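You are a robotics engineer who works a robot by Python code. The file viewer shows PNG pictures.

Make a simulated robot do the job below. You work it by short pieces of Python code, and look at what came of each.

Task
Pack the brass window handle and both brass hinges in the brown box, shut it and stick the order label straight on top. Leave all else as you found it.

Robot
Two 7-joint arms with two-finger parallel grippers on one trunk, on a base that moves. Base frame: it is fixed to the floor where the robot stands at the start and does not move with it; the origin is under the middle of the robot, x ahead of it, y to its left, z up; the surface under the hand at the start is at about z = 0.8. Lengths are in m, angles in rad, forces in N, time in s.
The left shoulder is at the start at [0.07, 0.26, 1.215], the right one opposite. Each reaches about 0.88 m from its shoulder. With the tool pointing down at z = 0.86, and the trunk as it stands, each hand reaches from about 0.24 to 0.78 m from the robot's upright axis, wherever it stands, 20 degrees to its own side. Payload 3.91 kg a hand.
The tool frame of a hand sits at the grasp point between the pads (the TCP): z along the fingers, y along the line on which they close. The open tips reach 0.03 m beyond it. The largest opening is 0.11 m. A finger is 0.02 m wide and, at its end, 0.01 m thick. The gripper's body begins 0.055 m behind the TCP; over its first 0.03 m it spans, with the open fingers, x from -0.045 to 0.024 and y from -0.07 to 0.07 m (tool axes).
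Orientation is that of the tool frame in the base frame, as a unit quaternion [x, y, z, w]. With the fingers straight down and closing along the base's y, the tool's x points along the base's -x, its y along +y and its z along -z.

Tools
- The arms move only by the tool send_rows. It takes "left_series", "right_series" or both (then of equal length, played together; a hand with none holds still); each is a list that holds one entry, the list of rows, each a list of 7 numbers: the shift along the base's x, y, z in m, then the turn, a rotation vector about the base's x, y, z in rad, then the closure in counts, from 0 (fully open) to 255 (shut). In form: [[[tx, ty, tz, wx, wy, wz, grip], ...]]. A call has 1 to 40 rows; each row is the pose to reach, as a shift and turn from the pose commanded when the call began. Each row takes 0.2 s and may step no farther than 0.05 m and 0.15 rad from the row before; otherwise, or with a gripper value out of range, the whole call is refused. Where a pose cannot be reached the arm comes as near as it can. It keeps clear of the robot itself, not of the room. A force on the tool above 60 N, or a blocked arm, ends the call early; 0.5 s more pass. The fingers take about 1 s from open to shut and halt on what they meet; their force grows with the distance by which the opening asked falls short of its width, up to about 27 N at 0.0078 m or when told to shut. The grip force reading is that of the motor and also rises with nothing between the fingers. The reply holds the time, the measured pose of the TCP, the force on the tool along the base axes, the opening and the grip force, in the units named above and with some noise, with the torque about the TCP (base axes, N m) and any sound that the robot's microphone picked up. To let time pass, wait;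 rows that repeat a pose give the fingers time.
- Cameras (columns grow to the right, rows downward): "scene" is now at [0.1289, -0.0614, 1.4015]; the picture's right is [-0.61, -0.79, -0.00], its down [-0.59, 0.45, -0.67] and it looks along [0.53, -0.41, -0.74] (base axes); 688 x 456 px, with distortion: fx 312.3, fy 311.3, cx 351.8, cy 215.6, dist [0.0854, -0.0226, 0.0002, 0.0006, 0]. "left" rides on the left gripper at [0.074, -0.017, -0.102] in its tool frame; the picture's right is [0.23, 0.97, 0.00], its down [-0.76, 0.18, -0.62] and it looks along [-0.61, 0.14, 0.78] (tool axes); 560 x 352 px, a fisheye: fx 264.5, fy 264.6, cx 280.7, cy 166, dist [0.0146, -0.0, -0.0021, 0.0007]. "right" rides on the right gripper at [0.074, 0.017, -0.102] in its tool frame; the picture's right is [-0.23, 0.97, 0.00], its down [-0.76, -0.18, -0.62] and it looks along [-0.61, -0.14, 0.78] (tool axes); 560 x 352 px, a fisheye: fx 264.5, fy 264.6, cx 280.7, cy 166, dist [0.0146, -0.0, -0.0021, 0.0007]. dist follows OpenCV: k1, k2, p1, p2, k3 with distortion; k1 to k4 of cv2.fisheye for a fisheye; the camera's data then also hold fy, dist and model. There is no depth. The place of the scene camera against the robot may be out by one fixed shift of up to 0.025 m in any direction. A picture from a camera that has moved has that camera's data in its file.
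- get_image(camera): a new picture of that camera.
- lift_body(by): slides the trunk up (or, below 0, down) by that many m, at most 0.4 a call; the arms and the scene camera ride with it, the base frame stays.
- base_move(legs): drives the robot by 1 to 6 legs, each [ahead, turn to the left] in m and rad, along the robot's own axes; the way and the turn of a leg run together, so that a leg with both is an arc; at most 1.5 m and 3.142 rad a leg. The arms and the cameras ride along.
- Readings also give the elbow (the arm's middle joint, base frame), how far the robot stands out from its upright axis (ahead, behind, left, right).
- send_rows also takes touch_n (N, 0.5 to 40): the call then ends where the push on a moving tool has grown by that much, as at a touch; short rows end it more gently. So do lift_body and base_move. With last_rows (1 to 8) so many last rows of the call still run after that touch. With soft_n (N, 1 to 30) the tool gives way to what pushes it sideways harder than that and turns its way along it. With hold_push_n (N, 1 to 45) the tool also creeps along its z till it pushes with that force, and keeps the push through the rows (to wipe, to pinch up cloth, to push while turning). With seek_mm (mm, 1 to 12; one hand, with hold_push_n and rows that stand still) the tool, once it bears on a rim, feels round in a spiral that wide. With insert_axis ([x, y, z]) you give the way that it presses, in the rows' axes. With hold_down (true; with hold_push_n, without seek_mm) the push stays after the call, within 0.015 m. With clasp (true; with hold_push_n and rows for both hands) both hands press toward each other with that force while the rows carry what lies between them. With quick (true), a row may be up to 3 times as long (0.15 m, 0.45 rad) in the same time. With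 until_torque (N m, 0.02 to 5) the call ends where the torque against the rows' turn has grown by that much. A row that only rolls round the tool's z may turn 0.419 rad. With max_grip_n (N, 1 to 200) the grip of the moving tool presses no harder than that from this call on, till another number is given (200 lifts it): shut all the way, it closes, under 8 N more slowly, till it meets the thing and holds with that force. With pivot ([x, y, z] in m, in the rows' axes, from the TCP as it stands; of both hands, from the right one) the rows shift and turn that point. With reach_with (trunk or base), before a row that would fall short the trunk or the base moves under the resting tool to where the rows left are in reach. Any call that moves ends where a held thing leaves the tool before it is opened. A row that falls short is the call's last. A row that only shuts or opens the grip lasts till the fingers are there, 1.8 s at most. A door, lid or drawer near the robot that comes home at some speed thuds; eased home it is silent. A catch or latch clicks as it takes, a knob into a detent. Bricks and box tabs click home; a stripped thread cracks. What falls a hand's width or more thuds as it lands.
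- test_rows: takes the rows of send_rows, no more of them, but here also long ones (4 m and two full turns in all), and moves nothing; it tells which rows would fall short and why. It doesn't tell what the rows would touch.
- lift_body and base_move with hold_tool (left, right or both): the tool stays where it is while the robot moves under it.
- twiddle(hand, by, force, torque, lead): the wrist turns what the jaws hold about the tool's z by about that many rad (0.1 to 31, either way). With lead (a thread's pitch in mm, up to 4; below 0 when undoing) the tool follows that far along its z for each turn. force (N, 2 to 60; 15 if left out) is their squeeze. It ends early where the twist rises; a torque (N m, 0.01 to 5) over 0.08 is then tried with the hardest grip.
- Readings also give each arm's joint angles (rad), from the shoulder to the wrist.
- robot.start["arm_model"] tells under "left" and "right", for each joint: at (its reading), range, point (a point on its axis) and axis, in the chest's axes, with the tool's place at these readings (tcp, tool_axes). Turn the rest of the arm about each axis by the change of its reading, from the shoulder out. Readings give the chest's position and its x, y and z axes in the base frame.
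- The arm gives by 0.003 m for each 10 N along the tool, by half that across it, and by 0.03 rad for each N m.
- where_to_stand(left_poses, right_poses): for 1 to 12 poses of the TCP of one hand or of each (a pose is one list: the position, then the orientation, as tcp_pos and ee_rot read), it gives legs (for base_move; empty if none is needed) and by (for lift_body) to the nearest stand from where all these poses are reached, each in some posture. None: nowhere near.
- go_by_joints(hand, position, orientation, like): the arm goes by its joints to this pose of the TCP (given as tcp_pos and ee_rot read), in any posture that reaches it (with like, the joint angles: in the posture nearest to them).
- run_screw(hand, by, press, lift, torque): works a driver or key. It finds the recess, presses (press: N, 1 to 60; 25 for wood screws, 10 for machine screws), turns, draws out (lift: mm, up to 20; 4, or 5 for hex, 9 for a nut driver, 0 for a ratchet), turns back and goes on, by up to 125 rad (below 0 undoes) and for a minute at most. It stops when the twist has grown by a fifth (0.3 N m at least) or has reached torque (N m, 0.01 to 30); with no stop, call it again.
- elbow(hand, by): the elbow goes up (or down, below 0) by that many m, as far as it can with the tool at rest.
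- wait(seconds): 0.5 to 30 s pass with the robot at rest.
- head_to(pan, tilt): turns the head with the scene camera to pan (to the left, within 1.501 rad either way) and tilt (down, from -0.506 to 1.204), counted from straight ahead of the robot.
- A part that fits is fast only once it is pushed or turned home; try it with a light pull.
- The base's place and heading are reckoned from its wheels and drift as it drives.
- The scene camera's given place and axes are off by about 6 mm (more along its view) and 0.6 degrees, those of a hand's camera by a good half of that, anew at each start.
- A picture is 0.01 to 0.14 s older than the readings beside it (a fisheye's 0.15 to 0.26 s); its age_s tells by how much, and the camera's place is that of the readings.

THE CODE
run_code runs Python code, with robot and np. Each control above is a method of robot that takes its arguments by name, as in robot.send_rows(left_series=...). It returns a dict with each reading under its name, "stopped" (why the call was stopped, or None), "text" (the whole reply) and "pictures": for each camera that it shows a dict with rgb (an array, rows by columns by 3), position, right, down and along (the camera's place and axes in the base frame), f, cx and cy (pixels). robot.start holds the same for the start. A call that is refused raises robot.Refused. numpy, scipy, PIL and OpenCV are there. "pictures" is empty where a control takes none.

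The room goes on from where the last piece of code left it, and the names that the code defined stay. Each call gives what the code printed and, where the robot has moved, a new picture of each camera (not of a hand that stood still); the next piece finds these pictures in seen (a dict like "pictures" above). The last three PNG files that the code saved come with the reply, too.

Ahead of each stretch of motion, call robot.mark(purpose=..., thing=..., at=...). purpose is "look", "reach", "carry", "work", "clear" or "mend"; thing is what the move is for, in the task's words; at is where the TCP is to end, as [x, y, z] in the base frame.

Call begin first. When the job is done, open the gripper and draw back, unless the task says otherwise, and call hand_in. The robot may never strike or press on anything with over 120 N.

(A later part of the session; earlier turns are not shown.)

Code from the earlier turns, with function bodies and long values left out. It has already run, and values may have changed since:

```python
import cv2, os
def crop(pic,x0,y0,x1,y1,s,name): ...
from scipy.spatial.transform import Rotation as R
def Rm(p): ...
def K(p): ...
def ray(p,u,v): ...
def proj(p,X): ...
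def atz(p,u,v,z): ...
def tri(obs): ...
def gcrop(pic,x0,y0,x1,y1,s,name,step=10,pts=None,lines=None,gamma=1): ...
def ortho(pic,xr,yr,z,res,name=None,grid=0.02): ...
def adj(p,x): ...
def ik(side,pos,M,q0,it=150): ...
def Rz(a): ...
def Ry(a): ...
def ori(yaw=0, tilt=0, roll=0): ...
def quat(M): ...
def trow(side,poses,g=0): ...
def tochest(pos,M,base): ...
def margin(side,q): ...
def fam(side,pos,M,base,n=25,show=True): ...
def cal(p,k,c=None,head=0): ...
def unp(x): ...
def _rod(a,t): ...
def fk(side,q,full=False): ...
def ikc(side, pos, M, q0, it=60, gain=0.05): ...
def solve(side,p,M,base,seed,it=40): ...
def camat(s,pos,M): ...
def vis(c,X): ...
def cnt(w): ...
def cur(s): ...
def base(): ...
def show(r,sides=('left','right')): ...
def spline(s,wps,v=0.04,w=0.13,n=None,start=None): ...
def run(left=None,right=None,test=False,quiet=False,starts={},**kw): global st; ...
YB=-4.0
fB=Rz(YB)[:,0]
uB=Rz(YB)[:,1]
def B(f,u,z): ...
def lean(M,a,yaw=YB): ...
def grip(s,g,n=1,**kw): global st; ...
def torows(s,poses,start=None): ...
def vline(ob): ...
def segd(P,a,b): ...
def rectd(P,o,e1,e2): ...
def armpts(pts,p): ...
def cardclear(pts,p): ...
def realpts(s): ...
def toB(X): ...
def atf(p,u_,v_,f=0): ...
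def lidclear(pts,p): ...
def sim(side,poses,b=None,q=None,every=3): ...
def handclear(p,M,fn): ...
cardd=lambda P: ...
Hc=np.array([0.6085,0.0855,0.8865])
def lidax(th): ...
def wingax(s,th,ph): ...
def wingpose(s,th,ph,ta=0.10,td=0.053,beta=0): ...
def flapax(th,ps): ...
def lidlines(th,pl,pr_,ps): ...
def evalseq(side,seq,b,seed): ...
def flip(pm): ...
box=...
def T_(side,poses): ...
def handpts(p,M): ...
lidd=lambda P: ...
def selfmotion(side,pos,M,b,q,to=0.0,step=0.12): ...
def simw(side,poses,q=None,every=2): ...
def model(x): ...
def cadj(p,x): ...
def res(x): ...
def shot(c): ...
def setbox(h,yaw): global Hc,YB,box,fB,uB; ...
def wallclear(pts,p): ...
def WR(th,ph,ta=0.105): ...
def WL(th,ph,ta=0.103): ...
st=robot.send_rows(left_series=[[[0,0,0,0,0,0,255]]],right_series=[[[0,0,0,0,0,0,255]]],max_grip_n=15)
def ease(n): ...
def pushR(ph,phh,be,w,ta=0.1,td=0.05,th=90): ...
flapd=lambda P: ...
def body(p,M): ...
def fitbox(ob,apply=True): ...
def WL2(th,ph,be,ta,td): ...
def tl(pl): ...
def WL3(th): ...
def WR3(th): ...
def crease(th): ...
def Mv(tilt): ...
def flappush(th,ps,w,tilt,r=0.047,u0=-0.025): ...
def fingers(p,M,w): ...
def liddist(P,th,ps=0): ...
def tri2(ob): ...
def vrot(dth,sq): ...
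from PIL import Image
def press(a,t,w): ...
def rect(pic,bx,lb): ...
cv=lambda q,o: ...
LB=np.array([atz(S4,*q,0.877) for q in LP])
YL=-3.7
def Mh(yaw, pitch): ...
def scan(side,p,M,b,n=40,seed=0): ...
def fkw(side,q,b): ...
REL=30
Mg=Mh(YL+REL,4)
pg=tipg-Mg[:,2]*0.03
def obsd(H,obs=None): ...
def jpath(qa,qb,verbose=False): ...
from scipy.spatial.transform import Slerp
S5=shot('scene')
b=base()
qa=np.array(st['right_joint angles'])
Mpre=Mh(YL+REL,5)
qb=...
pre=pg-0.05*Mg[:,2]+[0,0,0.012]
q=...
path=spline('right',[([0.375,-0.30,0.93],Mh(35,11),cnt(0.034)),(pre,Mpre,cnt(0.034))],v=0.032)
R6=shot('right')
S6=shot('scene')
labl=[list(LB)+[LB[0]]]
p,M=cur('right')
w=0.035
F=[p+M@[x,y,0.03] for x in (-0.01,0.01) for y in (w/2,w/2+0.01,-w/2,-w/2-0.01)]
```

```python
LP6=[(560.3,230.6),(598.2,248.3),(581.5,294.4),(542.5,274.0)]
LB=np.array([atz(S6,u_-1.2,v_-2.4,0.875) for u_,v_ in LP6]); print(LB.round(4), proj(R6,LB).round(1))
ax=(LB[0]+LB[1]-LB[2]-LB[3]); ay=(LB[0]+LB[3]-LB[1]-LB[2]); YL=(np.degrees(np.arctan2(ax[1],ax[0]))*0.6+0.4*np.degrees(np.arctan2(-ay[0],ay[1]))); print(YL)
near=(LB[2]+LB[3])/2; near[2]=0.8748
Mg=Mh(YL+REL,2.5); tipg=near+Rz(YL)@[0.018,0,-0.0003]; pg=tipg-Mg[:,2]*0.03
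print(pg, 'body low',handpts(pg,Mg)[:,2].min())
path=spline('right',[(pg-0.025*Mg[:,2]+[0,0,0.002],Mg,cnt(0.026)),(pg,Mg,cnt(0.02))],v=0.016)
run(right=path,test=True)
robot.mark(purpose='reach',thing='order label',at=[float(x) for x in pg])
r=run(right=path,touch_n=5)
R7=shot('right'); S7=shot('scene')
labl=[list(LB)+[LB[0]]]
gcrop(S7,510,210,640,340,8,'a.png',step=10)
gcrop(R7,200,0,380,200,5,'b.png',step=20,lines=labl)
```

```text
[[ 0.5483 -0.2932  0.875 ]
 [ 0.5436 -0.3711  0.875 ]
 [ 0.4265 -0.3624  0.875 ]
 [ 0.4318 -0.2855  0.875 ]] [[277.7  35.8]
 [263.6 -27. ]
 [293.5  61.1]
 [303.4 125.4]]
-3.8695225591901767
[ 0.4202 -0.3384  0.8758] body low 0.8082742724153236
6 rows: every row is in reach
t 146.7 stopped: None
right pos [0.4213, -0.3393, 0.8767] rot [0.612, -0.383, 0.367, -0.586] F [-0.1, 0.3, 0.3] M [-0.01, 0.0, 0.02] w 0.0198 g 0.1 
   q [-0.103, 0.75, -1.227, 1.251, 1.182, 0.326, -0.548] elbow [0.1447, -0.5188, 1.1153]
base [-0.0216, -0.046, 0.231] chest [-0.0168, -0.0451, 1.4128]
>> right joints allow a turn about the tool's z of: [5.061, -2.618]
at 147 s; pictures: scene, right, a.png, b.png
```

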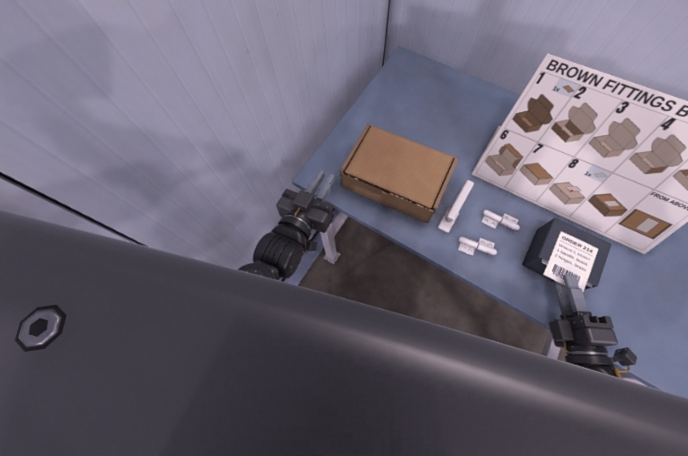

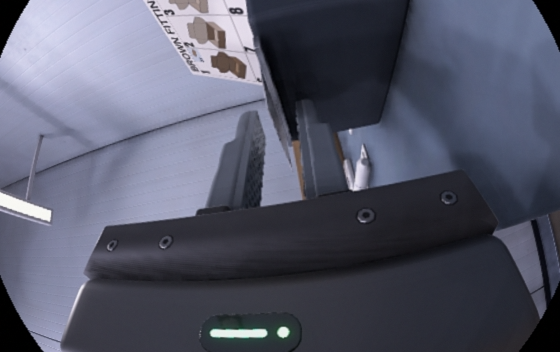

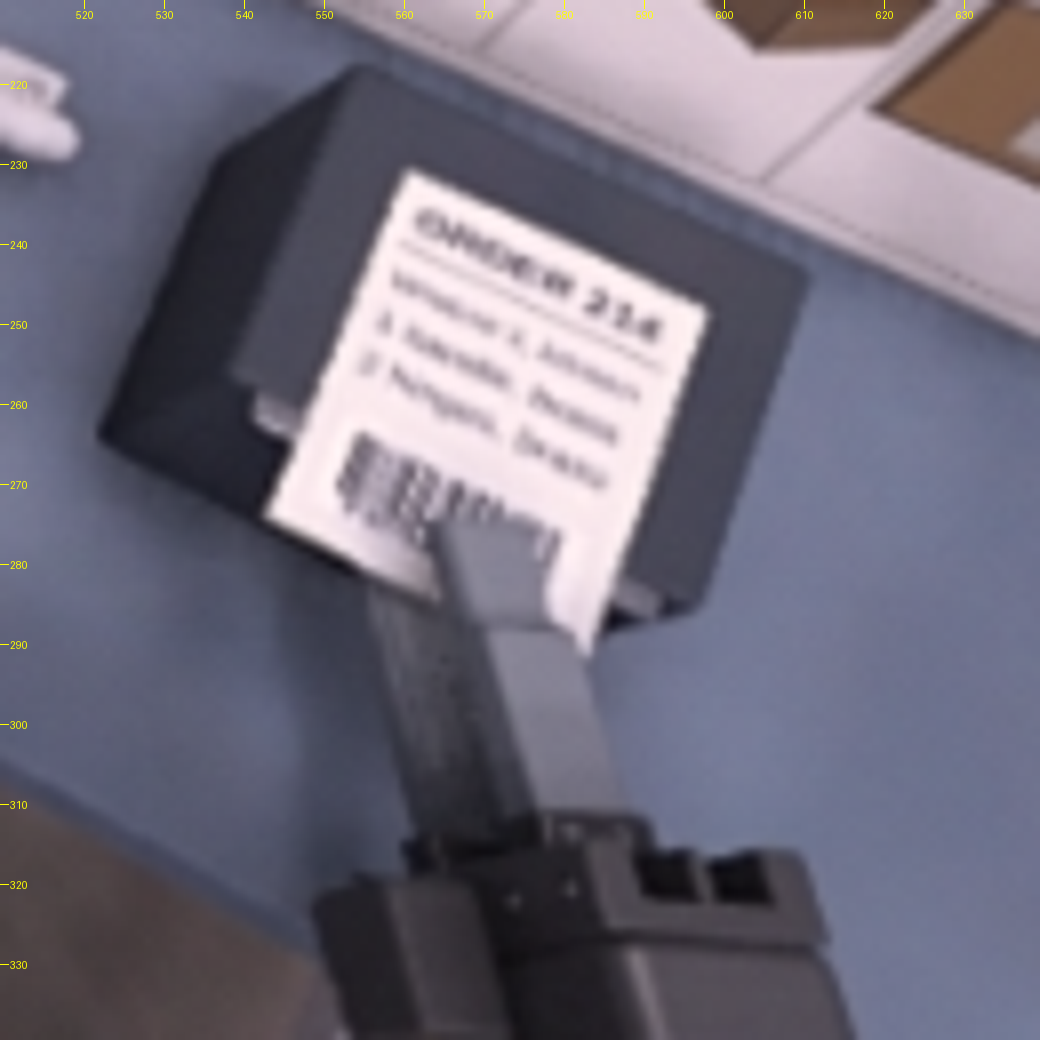

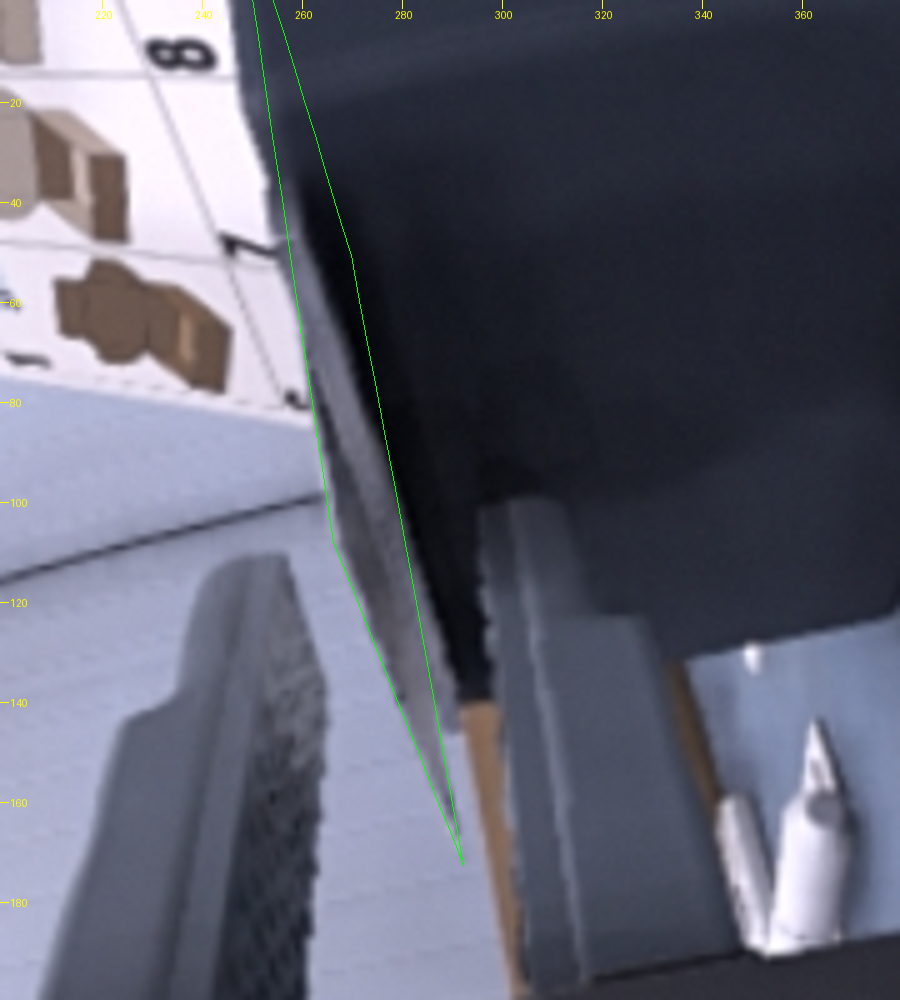

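```python
robot.mark(purpose='reach',thing='order label',at=[float(x) for x in pg])
grip('right',255,1,max_grip_n=20)
pG,MG=cur('right'); LT=(LB-pG)@MG   # label corners in the tool frame
print(LT.round(4))
tgt=pG+Rz(YL)@[-0.02,0,0.025]
path=spline('right',[(pG+Rz(YL)@[-0.008,0,0.005],None),(tgt,None)],v=0.006)
robot.mark(purpose='work',thing='order label',at=[float(x) for x in tgt])
r=run(right=path,touch_n=7)
R7=shot('right'); S7=shot('scene')
p,M=cur('right'); Lw_=LT@M.T+p; labl=[list(Lw_)+[Lw_[0]]]
gcrop(S7,510,210,640,340,8,'a.png',step=10,lines=labl)
gcrop(R7,200,0,380,200,5,'b.png',step=20,lines=labl)
```

```text
t 148.1 stopped: None
right pos [0.4211, -0.3371, 0.8771] rot [0.609, -0.382, 0.368, -0.589] F [0.1, -0.9, 2.2] M [0.18, -0.15, 0.15] w 0.0003 g 11.1 
   q [-0.103, 0.749, -1.225, 1.253, 1.187, 0.33, -0.546] elbow [0.1439, -0.5167, 1.1132]
base [-0.0216, -0.046, 0.231] chest [-0.0171, -0.0451, 1.4128]
>> left_mean force: [0.07, 0.06, 0.36]
>> right_mean force: [-0.07, -0.1, 1.33]
>> right joints allow a turn about the tool's z of: [5.061, -2.618]
[[ 0.016  -0.0025  0.1336]
 [ 0.0841 -0.0013  0.0954]
 [ 0.0252  0.0023 -0.0062]
 [-0.0418  0.0011  0.0322]]
t 150.0 stopped: None
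right pos [0.4011, -0.3377, 0.9017] rot [0.611, -0.383, 0.368, -0.587] F [0.9, -0.8, -1.2] M [0.0, -0.01, -0.02] w 0.0002 g 10.9 
   q [-0.145, 0.822, -1.253, 1.421, 1.211, 0.283, -0.635] elbow [0.1394, -0.5403, 1.1344]
base [-0.0216, -0.046, 0.231] chest [-0.017, -0.0451, 1.4128]
>> right joints allow a turn about the tool's z of: [4.887, -2.443]
at 150 s; pictures: scene, right, a.png, b.png
```

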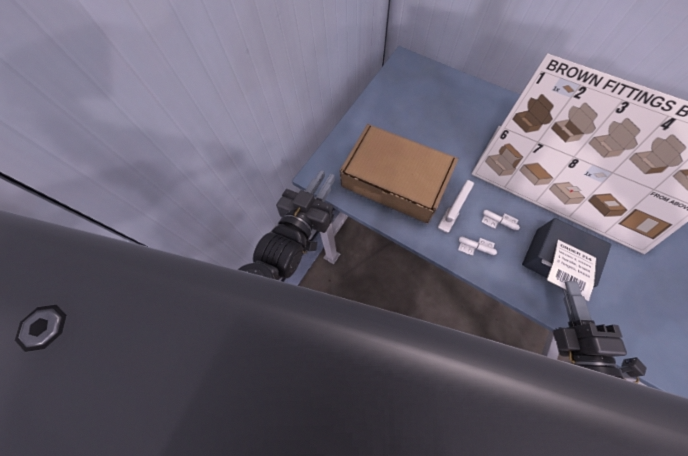

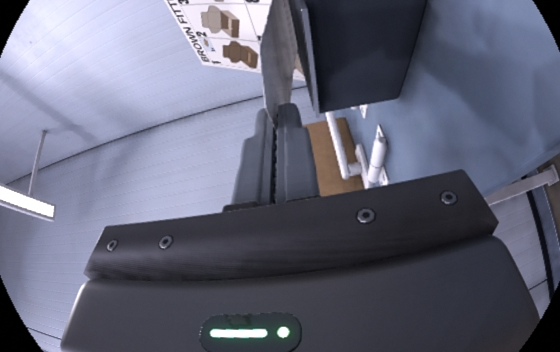

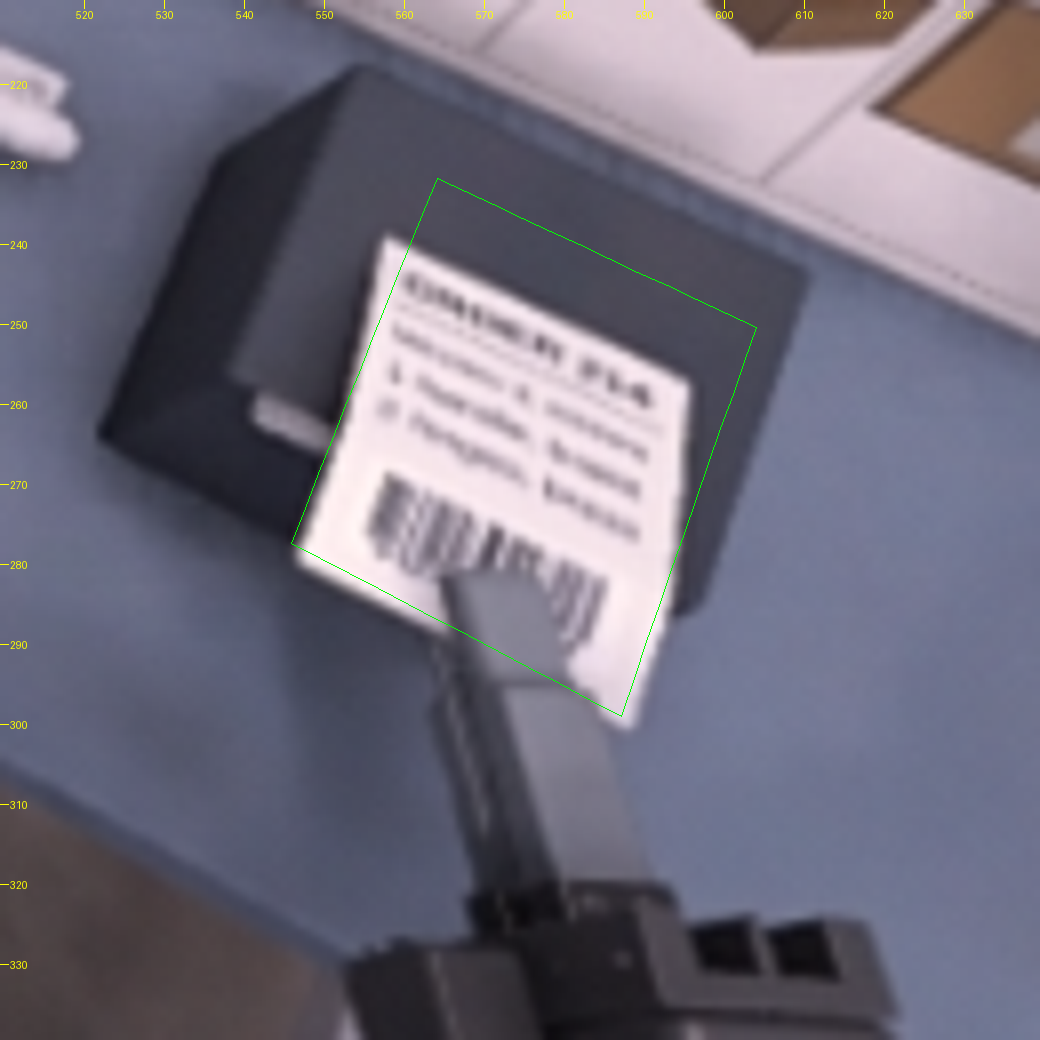

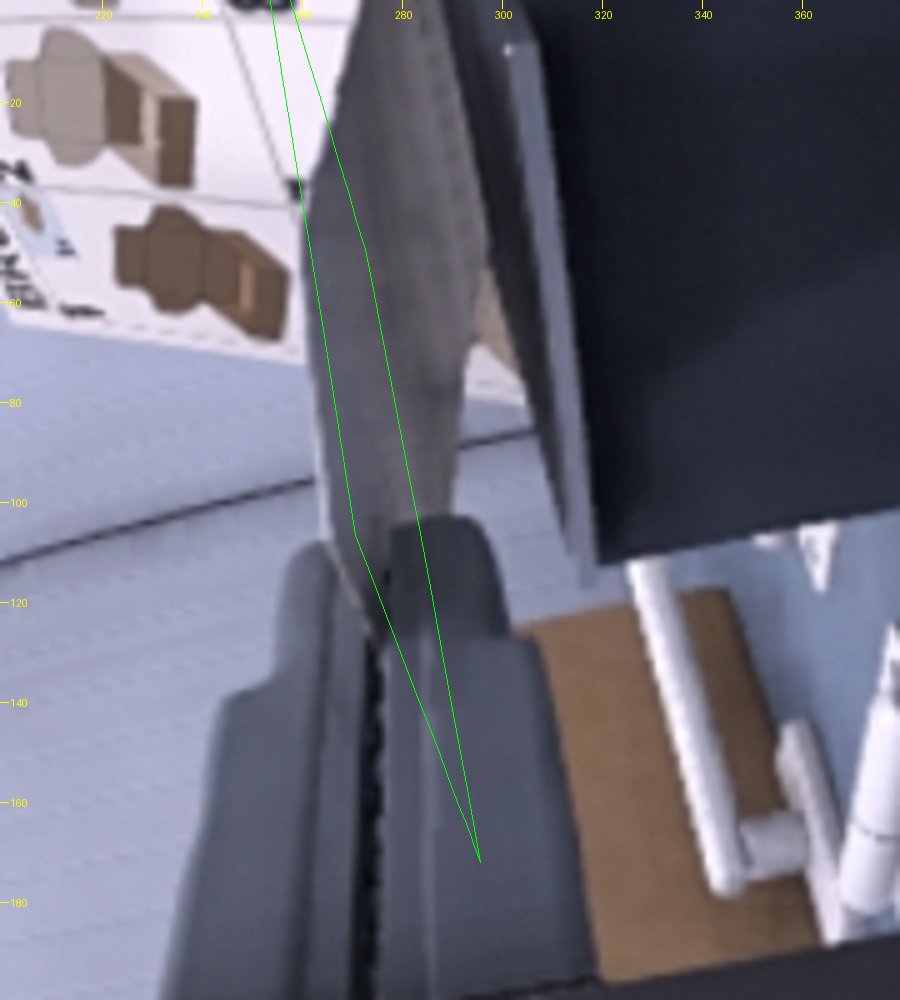

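```python
print('far-left',tri([(R7,296,52),(S7,557.6-1.2,238.8-2.4)]))
gcrop(R7,235,0,325,135,7.5,'a.png',step=10,gamma=0.8)
def Ml(yaw,pitch): return Rz(yaw)@Ry(pitch)@np.array([[0,0,1.],[0,1,0],[-1,0,0]])
b=base(); ql=np.array(st['left_joint angles']); print(ql)
for yaw in (-90,-65,-45,-25):
    for pit in (45,60,75):
        M_=Ml(YB+yaw,pit); p_=B(-0.04,-0.02,0.883)-0.03*M_[:,2]
        path=spline('left',[(p_+[0,0,0.05],M_),(p_,M_)]); q=ql.copy(); wc=9
        for pp,MM,g in path:
            q,e,m,pts=solve('left',pp,MM,b,q,7); wc=min(wc,wallclear(pts,pp))
        print(yaw,pit,q.round(2),'e %.3f m %.2f wall %.3f'%(e,m,wc),pts[3].round(2))
```

```text
far-left (array([ 0.5223, -0.2904,  0.8796]), [[-0.3, -0.3], [-0.2, 0.1]])
[-0.346  0.049 -0.29   1.731  0.15   0.051  0.031]
-90 45 [ 1.06 -0.13 -2.29  0.2  -0.19  1.06  0.96] e 0.000 m 0.16 wall -0.013 [0.31 0.22 1.21]
-90 60 [ 1.16 -0.18 -2.13  0.32 -0.7   0.74  0.64] e 0.000 m 0.22 wall 0.000 [0.34 0.21 1.25]
-90 75 [ 0.99 -0.23 -0.34  0.2  -0.83 -0.98 -0.66] e 0.000 m 0.16 wall 0.023 [0.33 0.2  1.24]
-65 45 [ 0.76  0.09 -0.76  0.76 -0.96 -0.21  0.19] e 0.000 m 0.49 wall 0.012 [0.26 0.3  1.15]
-65 60 [ 0.8  -0.01 -0.65  0.72 -1.04 -0.59  0.19] e 0.000 m 0.39 wall 0.039 [0.28 0.27 1.17]
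-65 75 [ 0.82 -0.16 -0.42  0.61 -0.94 -1.06 -0.02] e 0.000 m 0.24 wall 0.066 [0.29 0.22 1.18]
-45 45 [ 0.5   0.07 -0.54  1.13 -0.74 -0.57  0.29] e 0.000 m 0.47 wall 0.047 [0.19 0.28 1.09]
-45 60 [ 0.56 -0.06 -0.4   1.04 -0.83 -0.95  0.23] e 0.000 m 0.34 wall 0.083 [0.22 0.24 1.11]
-45 75 [ 0.63 -0.21 -0.29  0.89 -0.63 -1.29 -0.02] e 0.000 m 0.19 wall 0.103 [0.25 0.19 1.13]
-25 45 [ 0.32 -0.03 -0.49  1.3  -0.3  -0.79  0.17] e 0.000 m 0.37 wall 0.103 [0.14 0.23 1.06]
-25 60 [ 0.39 -0.16 -0.37  1.22 -0.3  -1.12  0.05] e 0.000 m 0.24 wall 0.107 [0.17 0.19 1.08]
-25 75 [ 0.52 -0.27 -0.35  1.03 -0.07 -1.35 -0.16] e 0.000 m 0.13 wall 0.107 [0.22 0.16 1.11]
at 150 s; pictures: a.png
```

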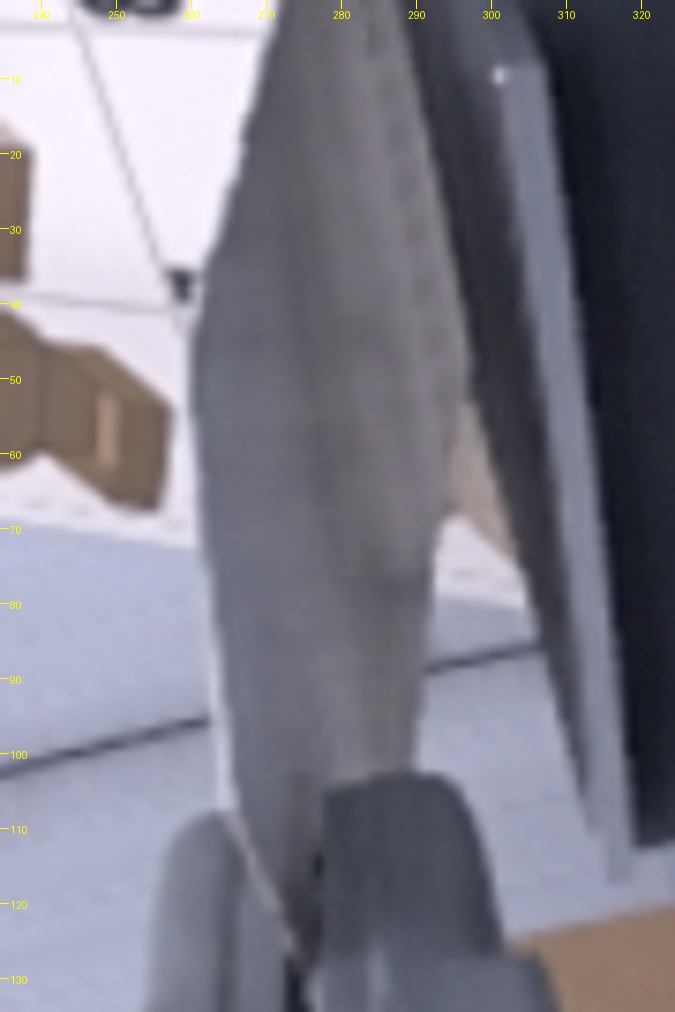

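```python
def onplane(pic,u_,v_,p0,n):
    d=ray(pic,u_,v_); o=np.array(pic['position']); return o+d*((p0-o)@n)/(d@n)
p6=np.array([0.3696,-0.363,0.8939]); M6=R.from_quat([0.628,-0.388,0.355,-0.573]).as_matrix()
for q in ((309,99),(327,98),(334.5,120),(344,120),(369,185),(375,186)):
    X=onplane(R6,*q,p6+0.01*M6[:,0],M6[:,0]); print(q,((X-p6)@M6-[0,0.0175,0]).round(4))
S8=shot('scene')
gcrop(S8,330,115,465,230,8,'a.png',step=10,gamma=0.7)
# sub-pixel lines of the dark gaps beside the lid, in a top view
def topview(pic,res=0.0005,z=None):
    z=z or Hc[2]; fs=np.arange(0.03,-0.19,-res); us=np.arange(0.15,-0.15,-res); U,F=np.meshgrid(us,fs)
    X=Hc[None,:]+F.reshape(-1,1)*fB+U.reshape(-1,1)*uB; X[:,2]=z
    Q=proj(pic,X).astype(np.float32)
    return cv2.remap(pic['rgb'],Q[:,0].reshape(F.shape),Q[:,1].reshape(F.shape),cv2.INTER_CUBIC),fs,us
def gaps(pic):
    a,fs,us=topview(pic); g=a.astype(float).sum(2); out=[]
    for u0 in (0.113,-0.113):
        P=[]
        for i in np.where((fs<-0.015)&(fs>-0.14))[0]:
            j=np.where(abs(us-u0)<0.008)[0]; v=g[i,j]; wgt=np.maximum(np.percentile(v,60)-v,0)**2; P.append((fs[i],(us[j]*wgt).sum()/wgt.sum()))
        P=np.array(P); k=np.polyfit(P[:,0]+0.078,P[:,1],1); out.append((np.degrees(k[0]).round(2),k[1].round(4)))
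    return out
print(gaps(S8),gaps(S5))
a,fs,us=topview(S8); Image.fromarray(a).resize((1200,880),Image.BICUBIC).save('b.png')
```

```text
(309, 99) [0.01   0.0008 0.0281]
(327, 98) [0.01   0.01   0.0253]
(334.5, 120) [0.01   0.0097 0.0016]
(344, 120) [0.01   0.0137 0.0002]
(369, 185) [ 0.01    0.0136 -0.0412]
(375, 186) [ 0.01    0.0154 -0.0421]
[(np.float64(1.91), np.float64(0.1143)), (np.float64(1.4), np.float64(-0.116))] [(np.float64(1.94), np.float64(0.1141)), (np.float64(1.41), np.float64(-0.116))]
at 150 s; pictures: a.png, b.png
```

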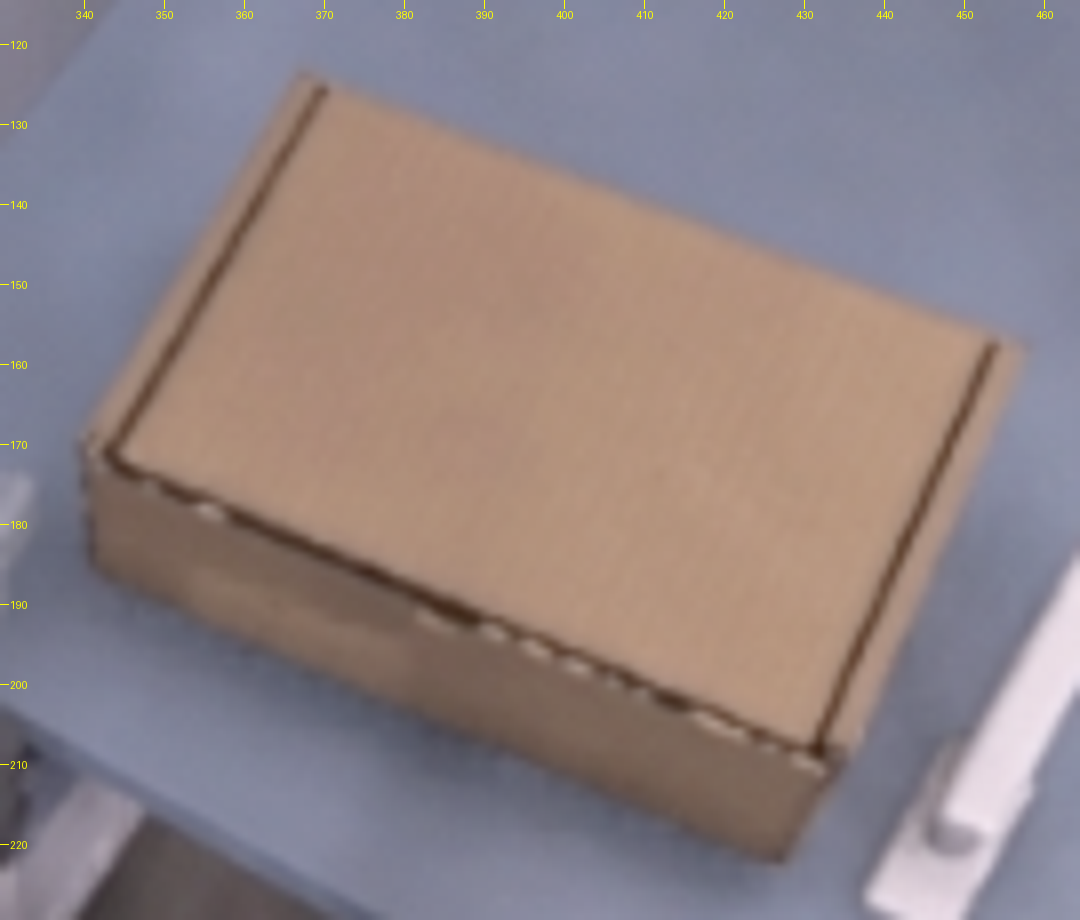

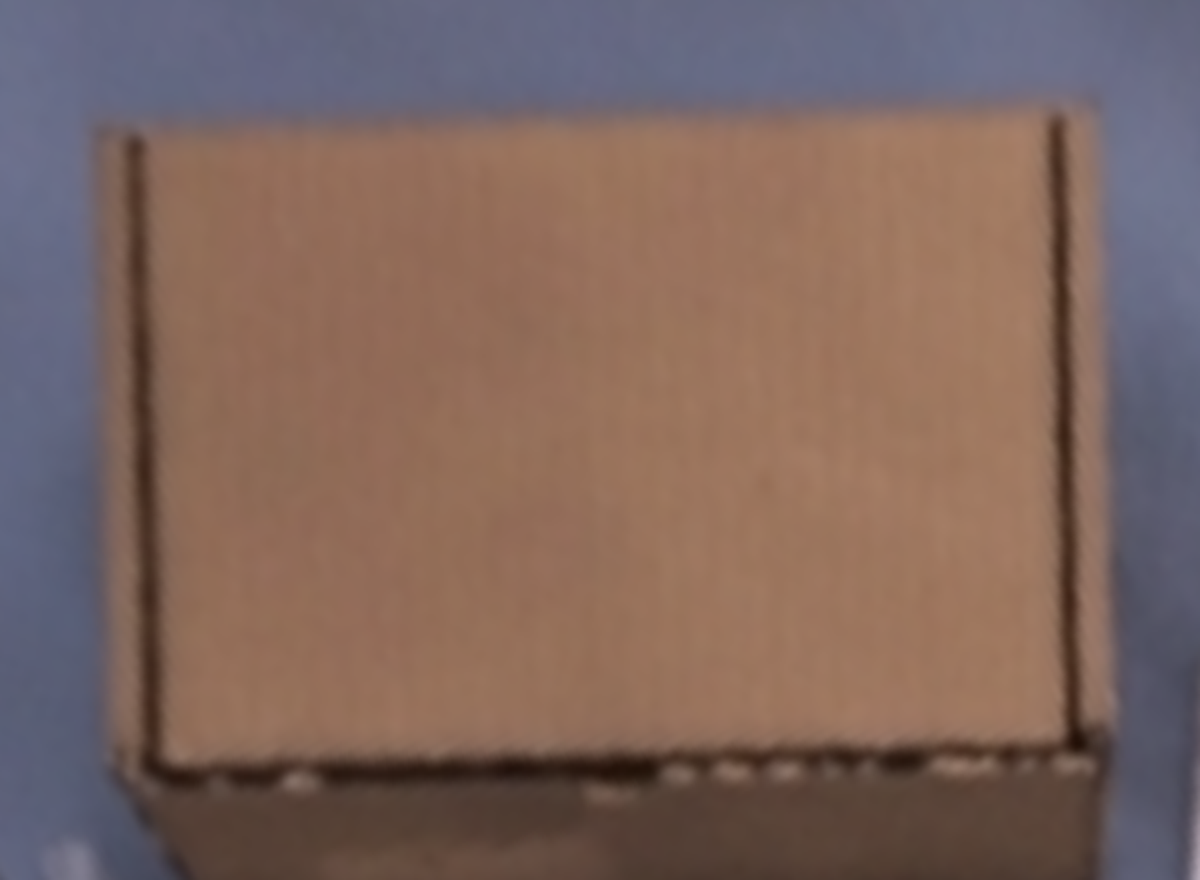

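```python
cen=B(-0.0795,-0.001,Hc[2])+0.003*fB; yb=YB+1.65
setbox(cen+Rz(yb)@[0.0785,0,0],yb); print(Hc,YB)
ZL=0.8835
pN,MN=cur('right')
nearT=(LT[2]+LT[3])/2; nearT[1]=0
axT=(LT[0]+LT[1]-LT[2]-LT[3]); axT/=np.linalg.norm(axT)
ylab=np.degrees(np.arctan2((MN@axT)[1],(MN@axT)[0])); print('label yaw in hand now',ylab)
Mp=Rz(YB)@Ry(1.5)@Rz(-ylab)@MN
def placepose(h,f=-0.1315,u=-0.02,M_=None):
    M_=Mp if M_ is None else M_
    return B(f,u,ZL+h)-M_@nearT,M_
pH,_=placepose(0.035); print(pH)
Mm=Slerp([0,1],R.from_matrix([MN,Mp]))([0.5]).as_matrix()[0]
rp=spline('right',[([0.402,-0.29,0.935],None),([0.425,-0.12,0.95],Mm),(pH+[-0.006,-0.04,0.012],Mp),(pH,Mp)],v=0.032)
ML=Ml(YB-45,52); tipH=B(-0.045,0.045,ZL+0.06); pLH=tipH-0.03*ML[:,2]
lp=spline('left',[([0.43,0.195,0.99],Ml(-15,28),255),(pLH,ML,255)],n=len(rp))
q=np.array(st['right_joint angles']); q2=np.array(st['left_joint angles']); b=base()
for i,((pp,MM,g),(p2,M2,g2)) in enumerate(zip(rp,lp)):
    q,e,m,pts=solve('right',pp,MM,b,q,7); q2,e2,m2,pts2=solve('left',p2,M2,b,q2,7)
    H1=handpts(pp,MM);H2=handpts(p2,M2)
    print(i,pp.round(3),'m %.2f d %.3f'%(m,obsd(H1)),'| L',p2.round(3),'m %.2f d %.3f wall %.3f'%(m2,obsd(H2),wallclear(pts2,p2)),'hands %.3f'%np.linalg.norm(H1[:,None]-H2[None],axis=2).min())
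print(q.round(2),q2.round(2))
run(left=lp,right=rp,test=True)
```

```text
[0.6141 0.0941 0.883 ] 2.231274438605119
label yaw in hand now -4.067661992113452
[0.4769 0.0551 0.9192]
0 [ 0.401 -0.324  0.914] m 0.28 d 0.004 | L [0.38  0.214 0.94 ] m 0.48 d 0.055 wall 0.090 hands 0.448
1 [ 0.402 -0.302  0.931] m 0.31 d 0.021 | L [0.386 0.212 0.953] m 0.52 d 0.062 wall 0.074 hands 0.426
2 [ 0.403 -0.277  0.937] m 0.35 d 0.027 | L [0.394 0.209 0.965] m 0.56 d 0.069 wall 0.058 hands 0.402
3 [ 0.405 -0.25   0.941] m 0.39 d 0.034 | L [0.402 0.206 0.975] m 0.56 d 0.074 wall 0.042 hands 0.375
4 [ 0.408 -0.222  0.945] m 0.42 d 0.050 | L [0.411 0.202 0.983] m 0.54 d 0.079 wall 0.025 hands 0.347
5 [ 0.412 -0.194  0.947] m 0.46 d 0.047 | L [0.42  0.199 0.988] m 0.53 d 0.083 wall 0.008 hands 0.318
6 [ 0.417 -0.165  0.949] m 0.49 d 0.045 | L [0.43  0.195 0.99 ] m 0.54 d 0.083 wall -0.009 hands 0.289
7 [ 0.422 -0.137  0.95 ] m 0.52 d 0.041 | L [0.441 0.191 0.99 ] m 0.56 d 0.082 wall -0.022 hands 0.259
8 [ 0.427 -0.11   0.95 ] m 0.55 d 0.046 | L [0.454 0.186 0.99 ] m 0.60 d 0.080 wall -0.033 hands 0.231
9 [ 0.436 -0.083  0.948] m 0.58 d 0.038 | L [0.467 0.181 0.989] m 0.65 d 0.078 wall -0.040 hands 0.202
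10 [ 0.446 -0.057  0.945] m 0.61 d 0.029 | L [0.482 0.176 0.987] m 0.71 d 0.076 wall -0.043 hands 0.170
11 [ 0.457 -0.031  0.94 ] m 0.64 d 0.025 | L [0.497 0.17  0.985] m 0.64 d 0.072 wall -0.043 hands 0.139
12 [ 0.466 -0.005  0.935] m 0.66 d 0.019 | L [0.514 0.164 0.981] m 0.55 d 0.068 wall -0.040 hands 0.108
13 [0.472 0.022 0.93 ] m 0.63 d 0.011 | L [0.531 0.158 0.976] m 0.48 d 0.063 wall -0.034 hands 0.081
14 [0.475 0.043 0.923] m 0.57 d 0.007 | L [0.545 0.153 0.971] m 0.45 d 0.057 wall -0.027 hands 0.066
15 [0.477 0.055 0.919] m 0.54 d 0.003 | L [0.554 0.15  0.967] m 0.44 d 0.053 wall -0.023 hands 0.060
[ 0.17  0.13 -1.15  1.29  0.77  0.03 -1.17] [ 0.64  0.23 -0.61  1.31 -1.03 -0.67  0.71]
16 rows: every row is in reach
at 150 s; pictures: scene
```

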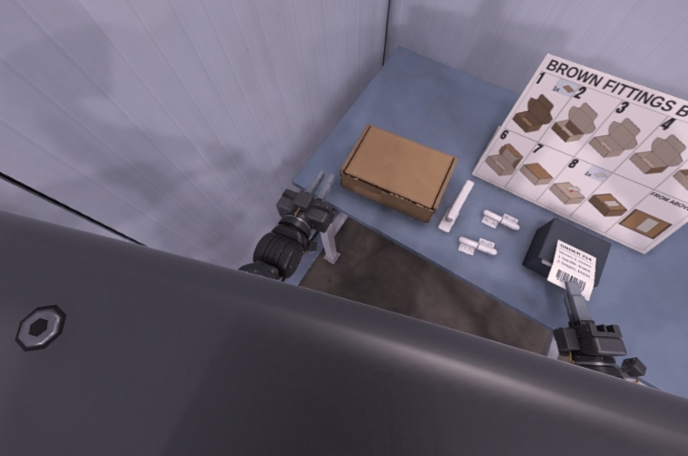

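```python
def dense(p,M,side,w=0.0):
    G=[]
    def bx(x,y,z,s=0.01):
        g=np.array(np.meshgrid(*[np.linspace(a,b_,max(2,int((b_-a)/s)+1)) for a,b_ in (x,y,z)])).reshape(3,-1).T; G.append(g)
    bx((-0.01,0.01),(-w/2-0.014,w/2+0.014),(-0.055,0.0)); bx((-0.01,0.01),(-w/2-0.01,w/2+0.01),(0,0.03))
    bx((-0.045,0.024),(-0.07,0.07),(-0.085,-0.055)); bx((-0.04,0.04),(-0.04,0.04),(-0.2,-0.085),0.02)
    cy_=0.017 if side=='right' else -0.017
    bx((0.055,0.1),(cy_-0.02,cy_+0.02),(-0.13,-0.092))
    return np.concatenate(G)@M.T+p
from scipy.spatial import cKDTree
pP,_=placepose(0.018); DR=cKDTree(dense(pP,Mp,'right'))
print('right vs box',obsd(dense(pP,Mp,'right')[((dense(pP,Mp,'right')-pP)@Mp[:,2])<-0.054]))
for yaw,pit in ((-30,55),(-25,52),(-20,55),(-35,58)):
    ML=Ml(YB+yaw,pit); tipH=B(-0.04,0.02,ZL+0.06); pLH=tipH-0.03*ML[:,2]; pT=B(-0.036,-0.02,ZL+0.006)-0.03*ML[:,2]
    lp=spline('left',[([0.44,0.175,0.985],Ml(-5,30),255),(pLH,ML,255)],n=len(rp))
    q2=np.array(st['left_joint angles']); wc=9; dd=9; mm=9
    for (p2,M2,g2) in lp+[(pT,ML,0)]:
        q2,e2,m2,pts2=solve('left',p2,M2,b,q2,7); wc=min(wc,wallclear(pts2,p2)); mm=min(mm,m2)
    dd=min(obsd(dense(p2,M2,'left')) for p2,M2,g2 in lp)
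    print(yaw,pit,'wall %.3f obs %.3f m %.2f'%(wc,dd,mm),q2.round(2),'hands at press %.3f'%DR.query(dense(pT,ML,'left'))[0].min())
```

```text
right vs box 0.0033264295918222775
-30 55 wall 0.054 obs 0.054 m 0.35 [ 0.45 -0.04 -0.5   1.22 -0.51 -0.96  0.33] hands at press 0.030
-25 52 wall 0.058 obs 0.053 m 0.36 [ 0.41 -0.04 -0.54  1.27 -0.35 -0.94  0.31] hands at press 0.027
-20 55 wall 0.067 obs 0.054 m 0.31 [ 0.4  -0.08 -0.55  1.27 -0.24 -1.03  0.28] hands at press 0.021
-35 58 wall 0.052 obs 0.053 m 0.34 [ 0.5  -0.06 -0.46  1.16 -0.65 -0.98  0.34] hands at press 0.033
at 150 s; pictures: none, as the robot has not moved
```

```python
ML=Ml(YB-30,55); tipH=B(-0.04,0.025,ZL+0.06); pLH=tipH-0.03*ML[:,2]
lp=spline('left',[([0.44,0.177,0.985],Ml(-5,30),255),(pLH,ML,255)],n=len(rp))
run(left=lp,right=rp,test=True)
robot.mark(purpose='carry',thing='order label',at=[float(x) for x in pP])
r=run(left=lp,right=rp)
R9=shot('right'); S9=shot('scene'); L9=shot('left')
gcrop(S9,330,105,475,240,7,'a.png',step=10,lines=box)
Image.fromarray(L9['rgb']).resize((1120,704),Image.LANCZOS).save('b.png')
gcrop(R9,200,0,380,200,5,'c.png',step=20,lines=box)
```

```text
16 rows: every row is in reach
t 153.7 stopped: None
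left pos [0.5574, 0.1261, 0.9673] rot [0.229, 0.925, -0.074, 0.293] F [0.2, 0.1, -0.6] M [-0.03, 0.01, -0.03] w 0.0 g 0.1 
   q [0.389, -0.134, -0.134, 1.415, -0.721, -1.203, 0.192] elbow [0.1699, 0.2091, 1.0783]
right pos [0.4761, 0.0566, 0.9184] rot [0.635, -0.357, 0.327, -0.602] F [-0.2, -0.7, 0.8] M [0.01, -0.01, 0.0] w 0.0002 g 10.6 
   q [0.239, 0.15, -1.306, 1.25, 0.888, -0.033, -1.075] elbow [0.2074, -0.2839, 1.0493]
base [-0.0216, -0.046, 0.231] chest [-0.0165, -0.0473, 1.4132]
>> left joints allow a turn about the tool's z of: [5.236, -0.175]
>> right joints allow a turn about the tool's z of: [3.665, -2.443]
at 154 s; pictures: scene, right, left, a.png, b.png, c.png
```

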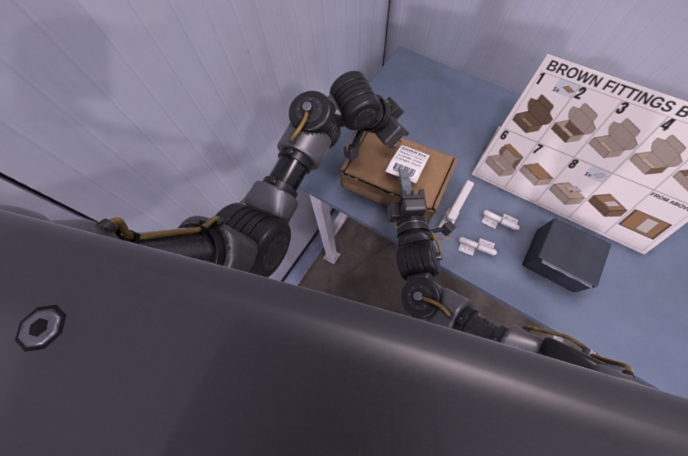

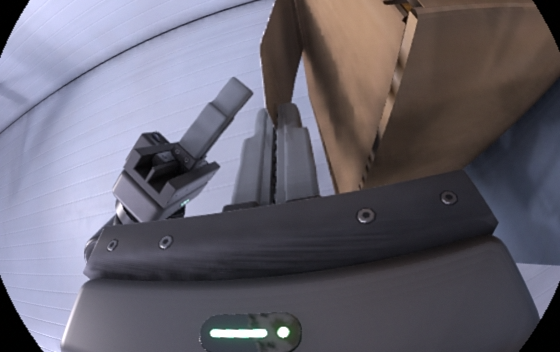

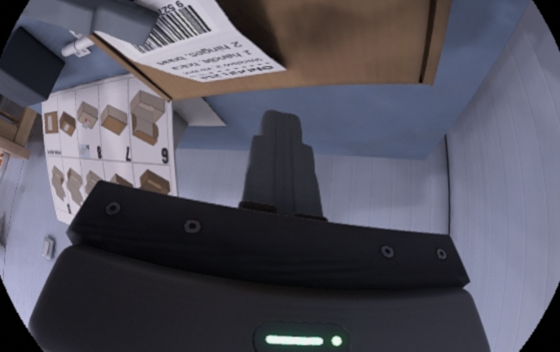

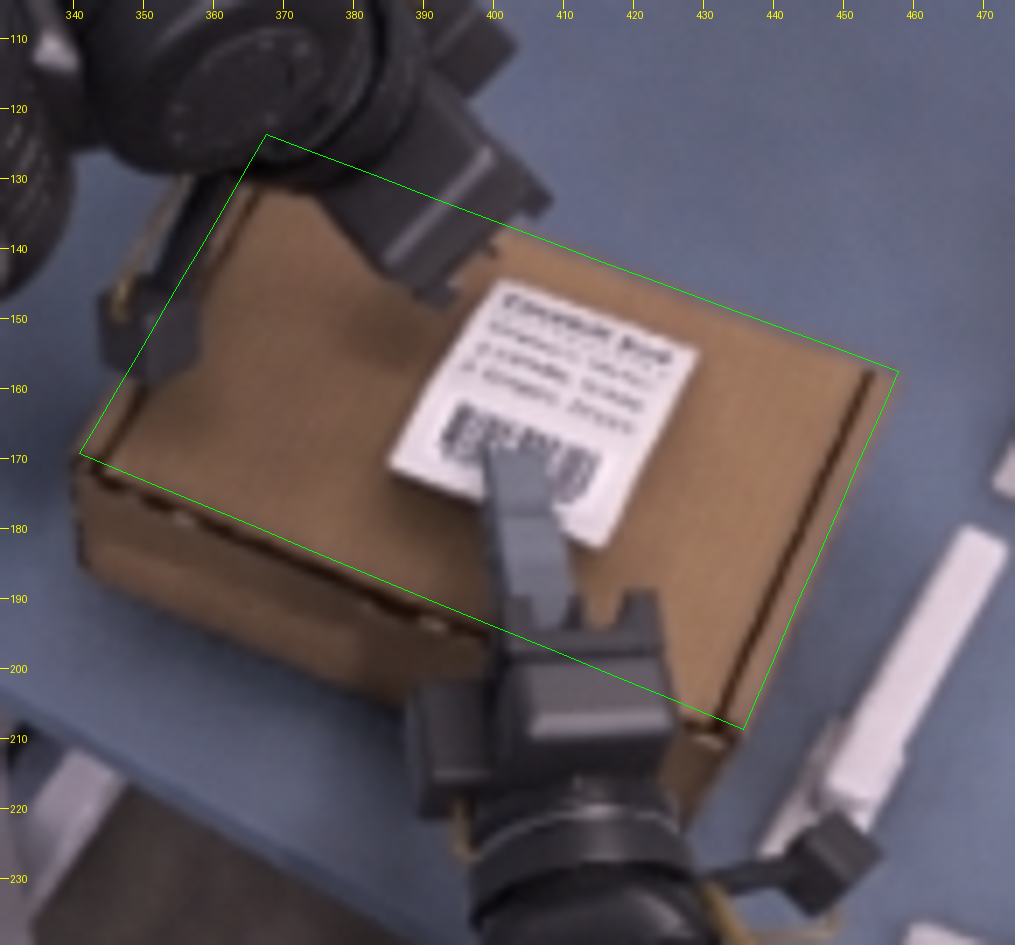

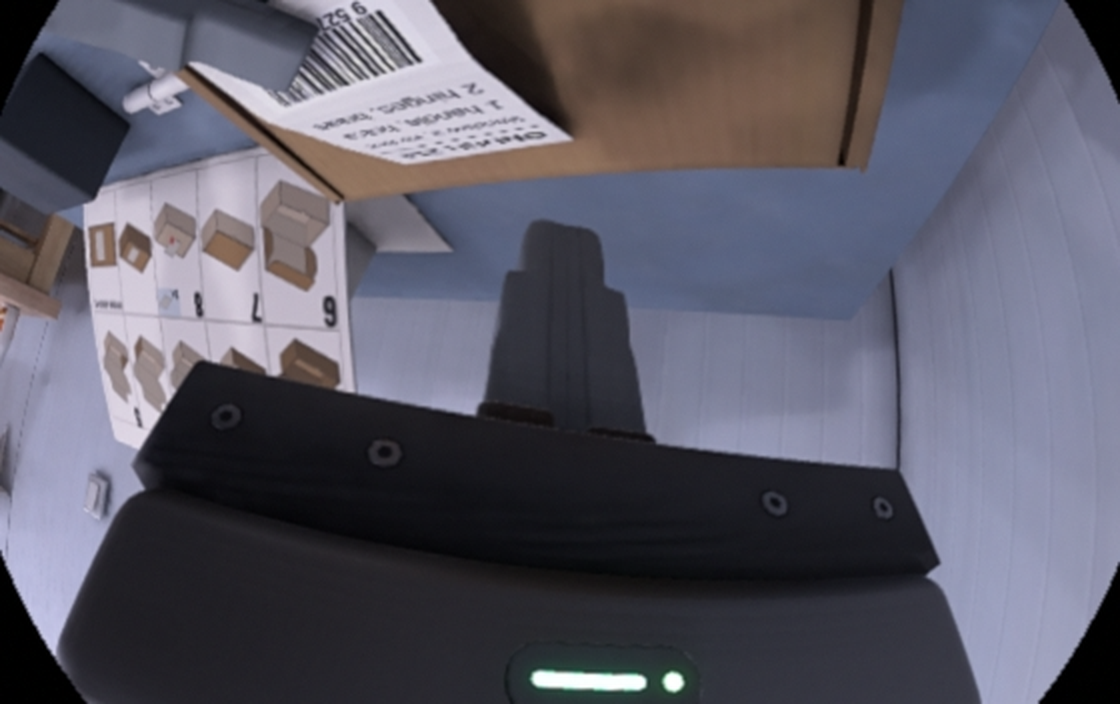

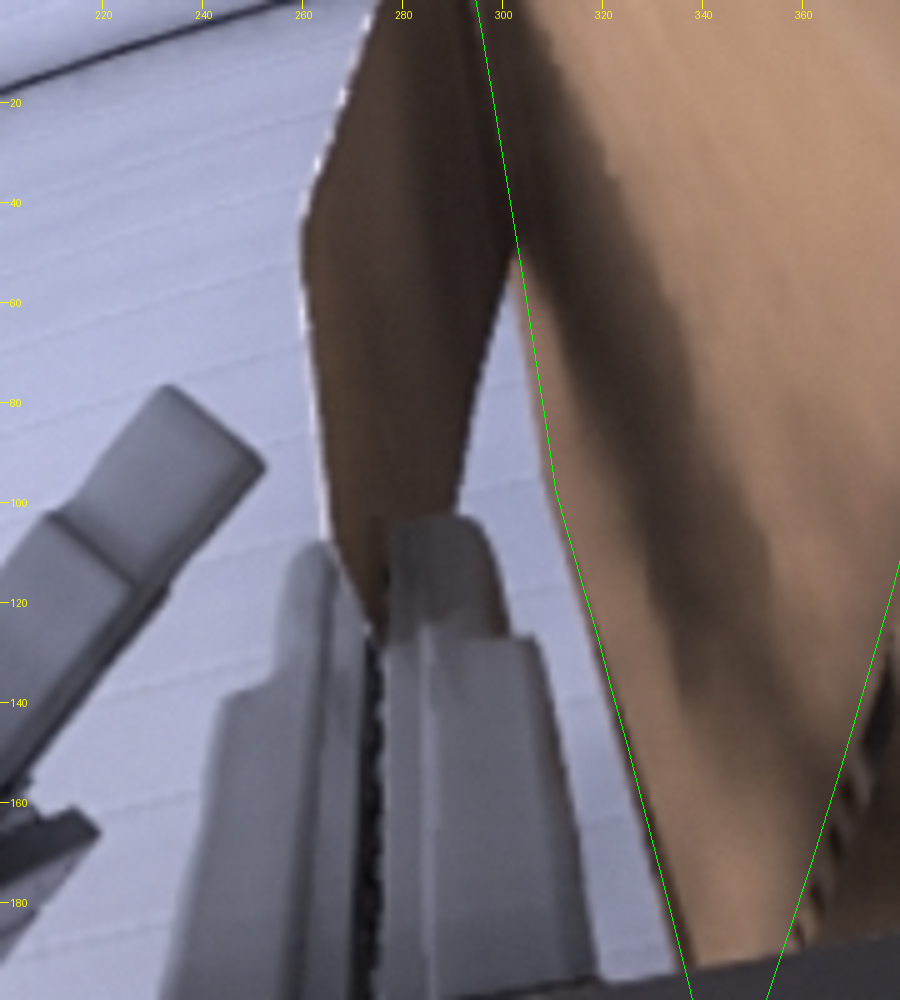

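```python
gcrop(L9,150,40,310,110,7.5,'a.png',step=10,gamma=0.8)
gcrop(S9,378,132,440,190,16,'b.png',step=5)
gcrop(L9,300,40,460,110,7.5,'c.png',step=10,gamma=0.8)
print(gaps(S9))
```

```text
[(np.float64(1.24), np.float64(0.1155)), (np.float64(-0.25), np.float64(-0.1151))]
at 154 s; pictures: a.png, b.png, c.png
```

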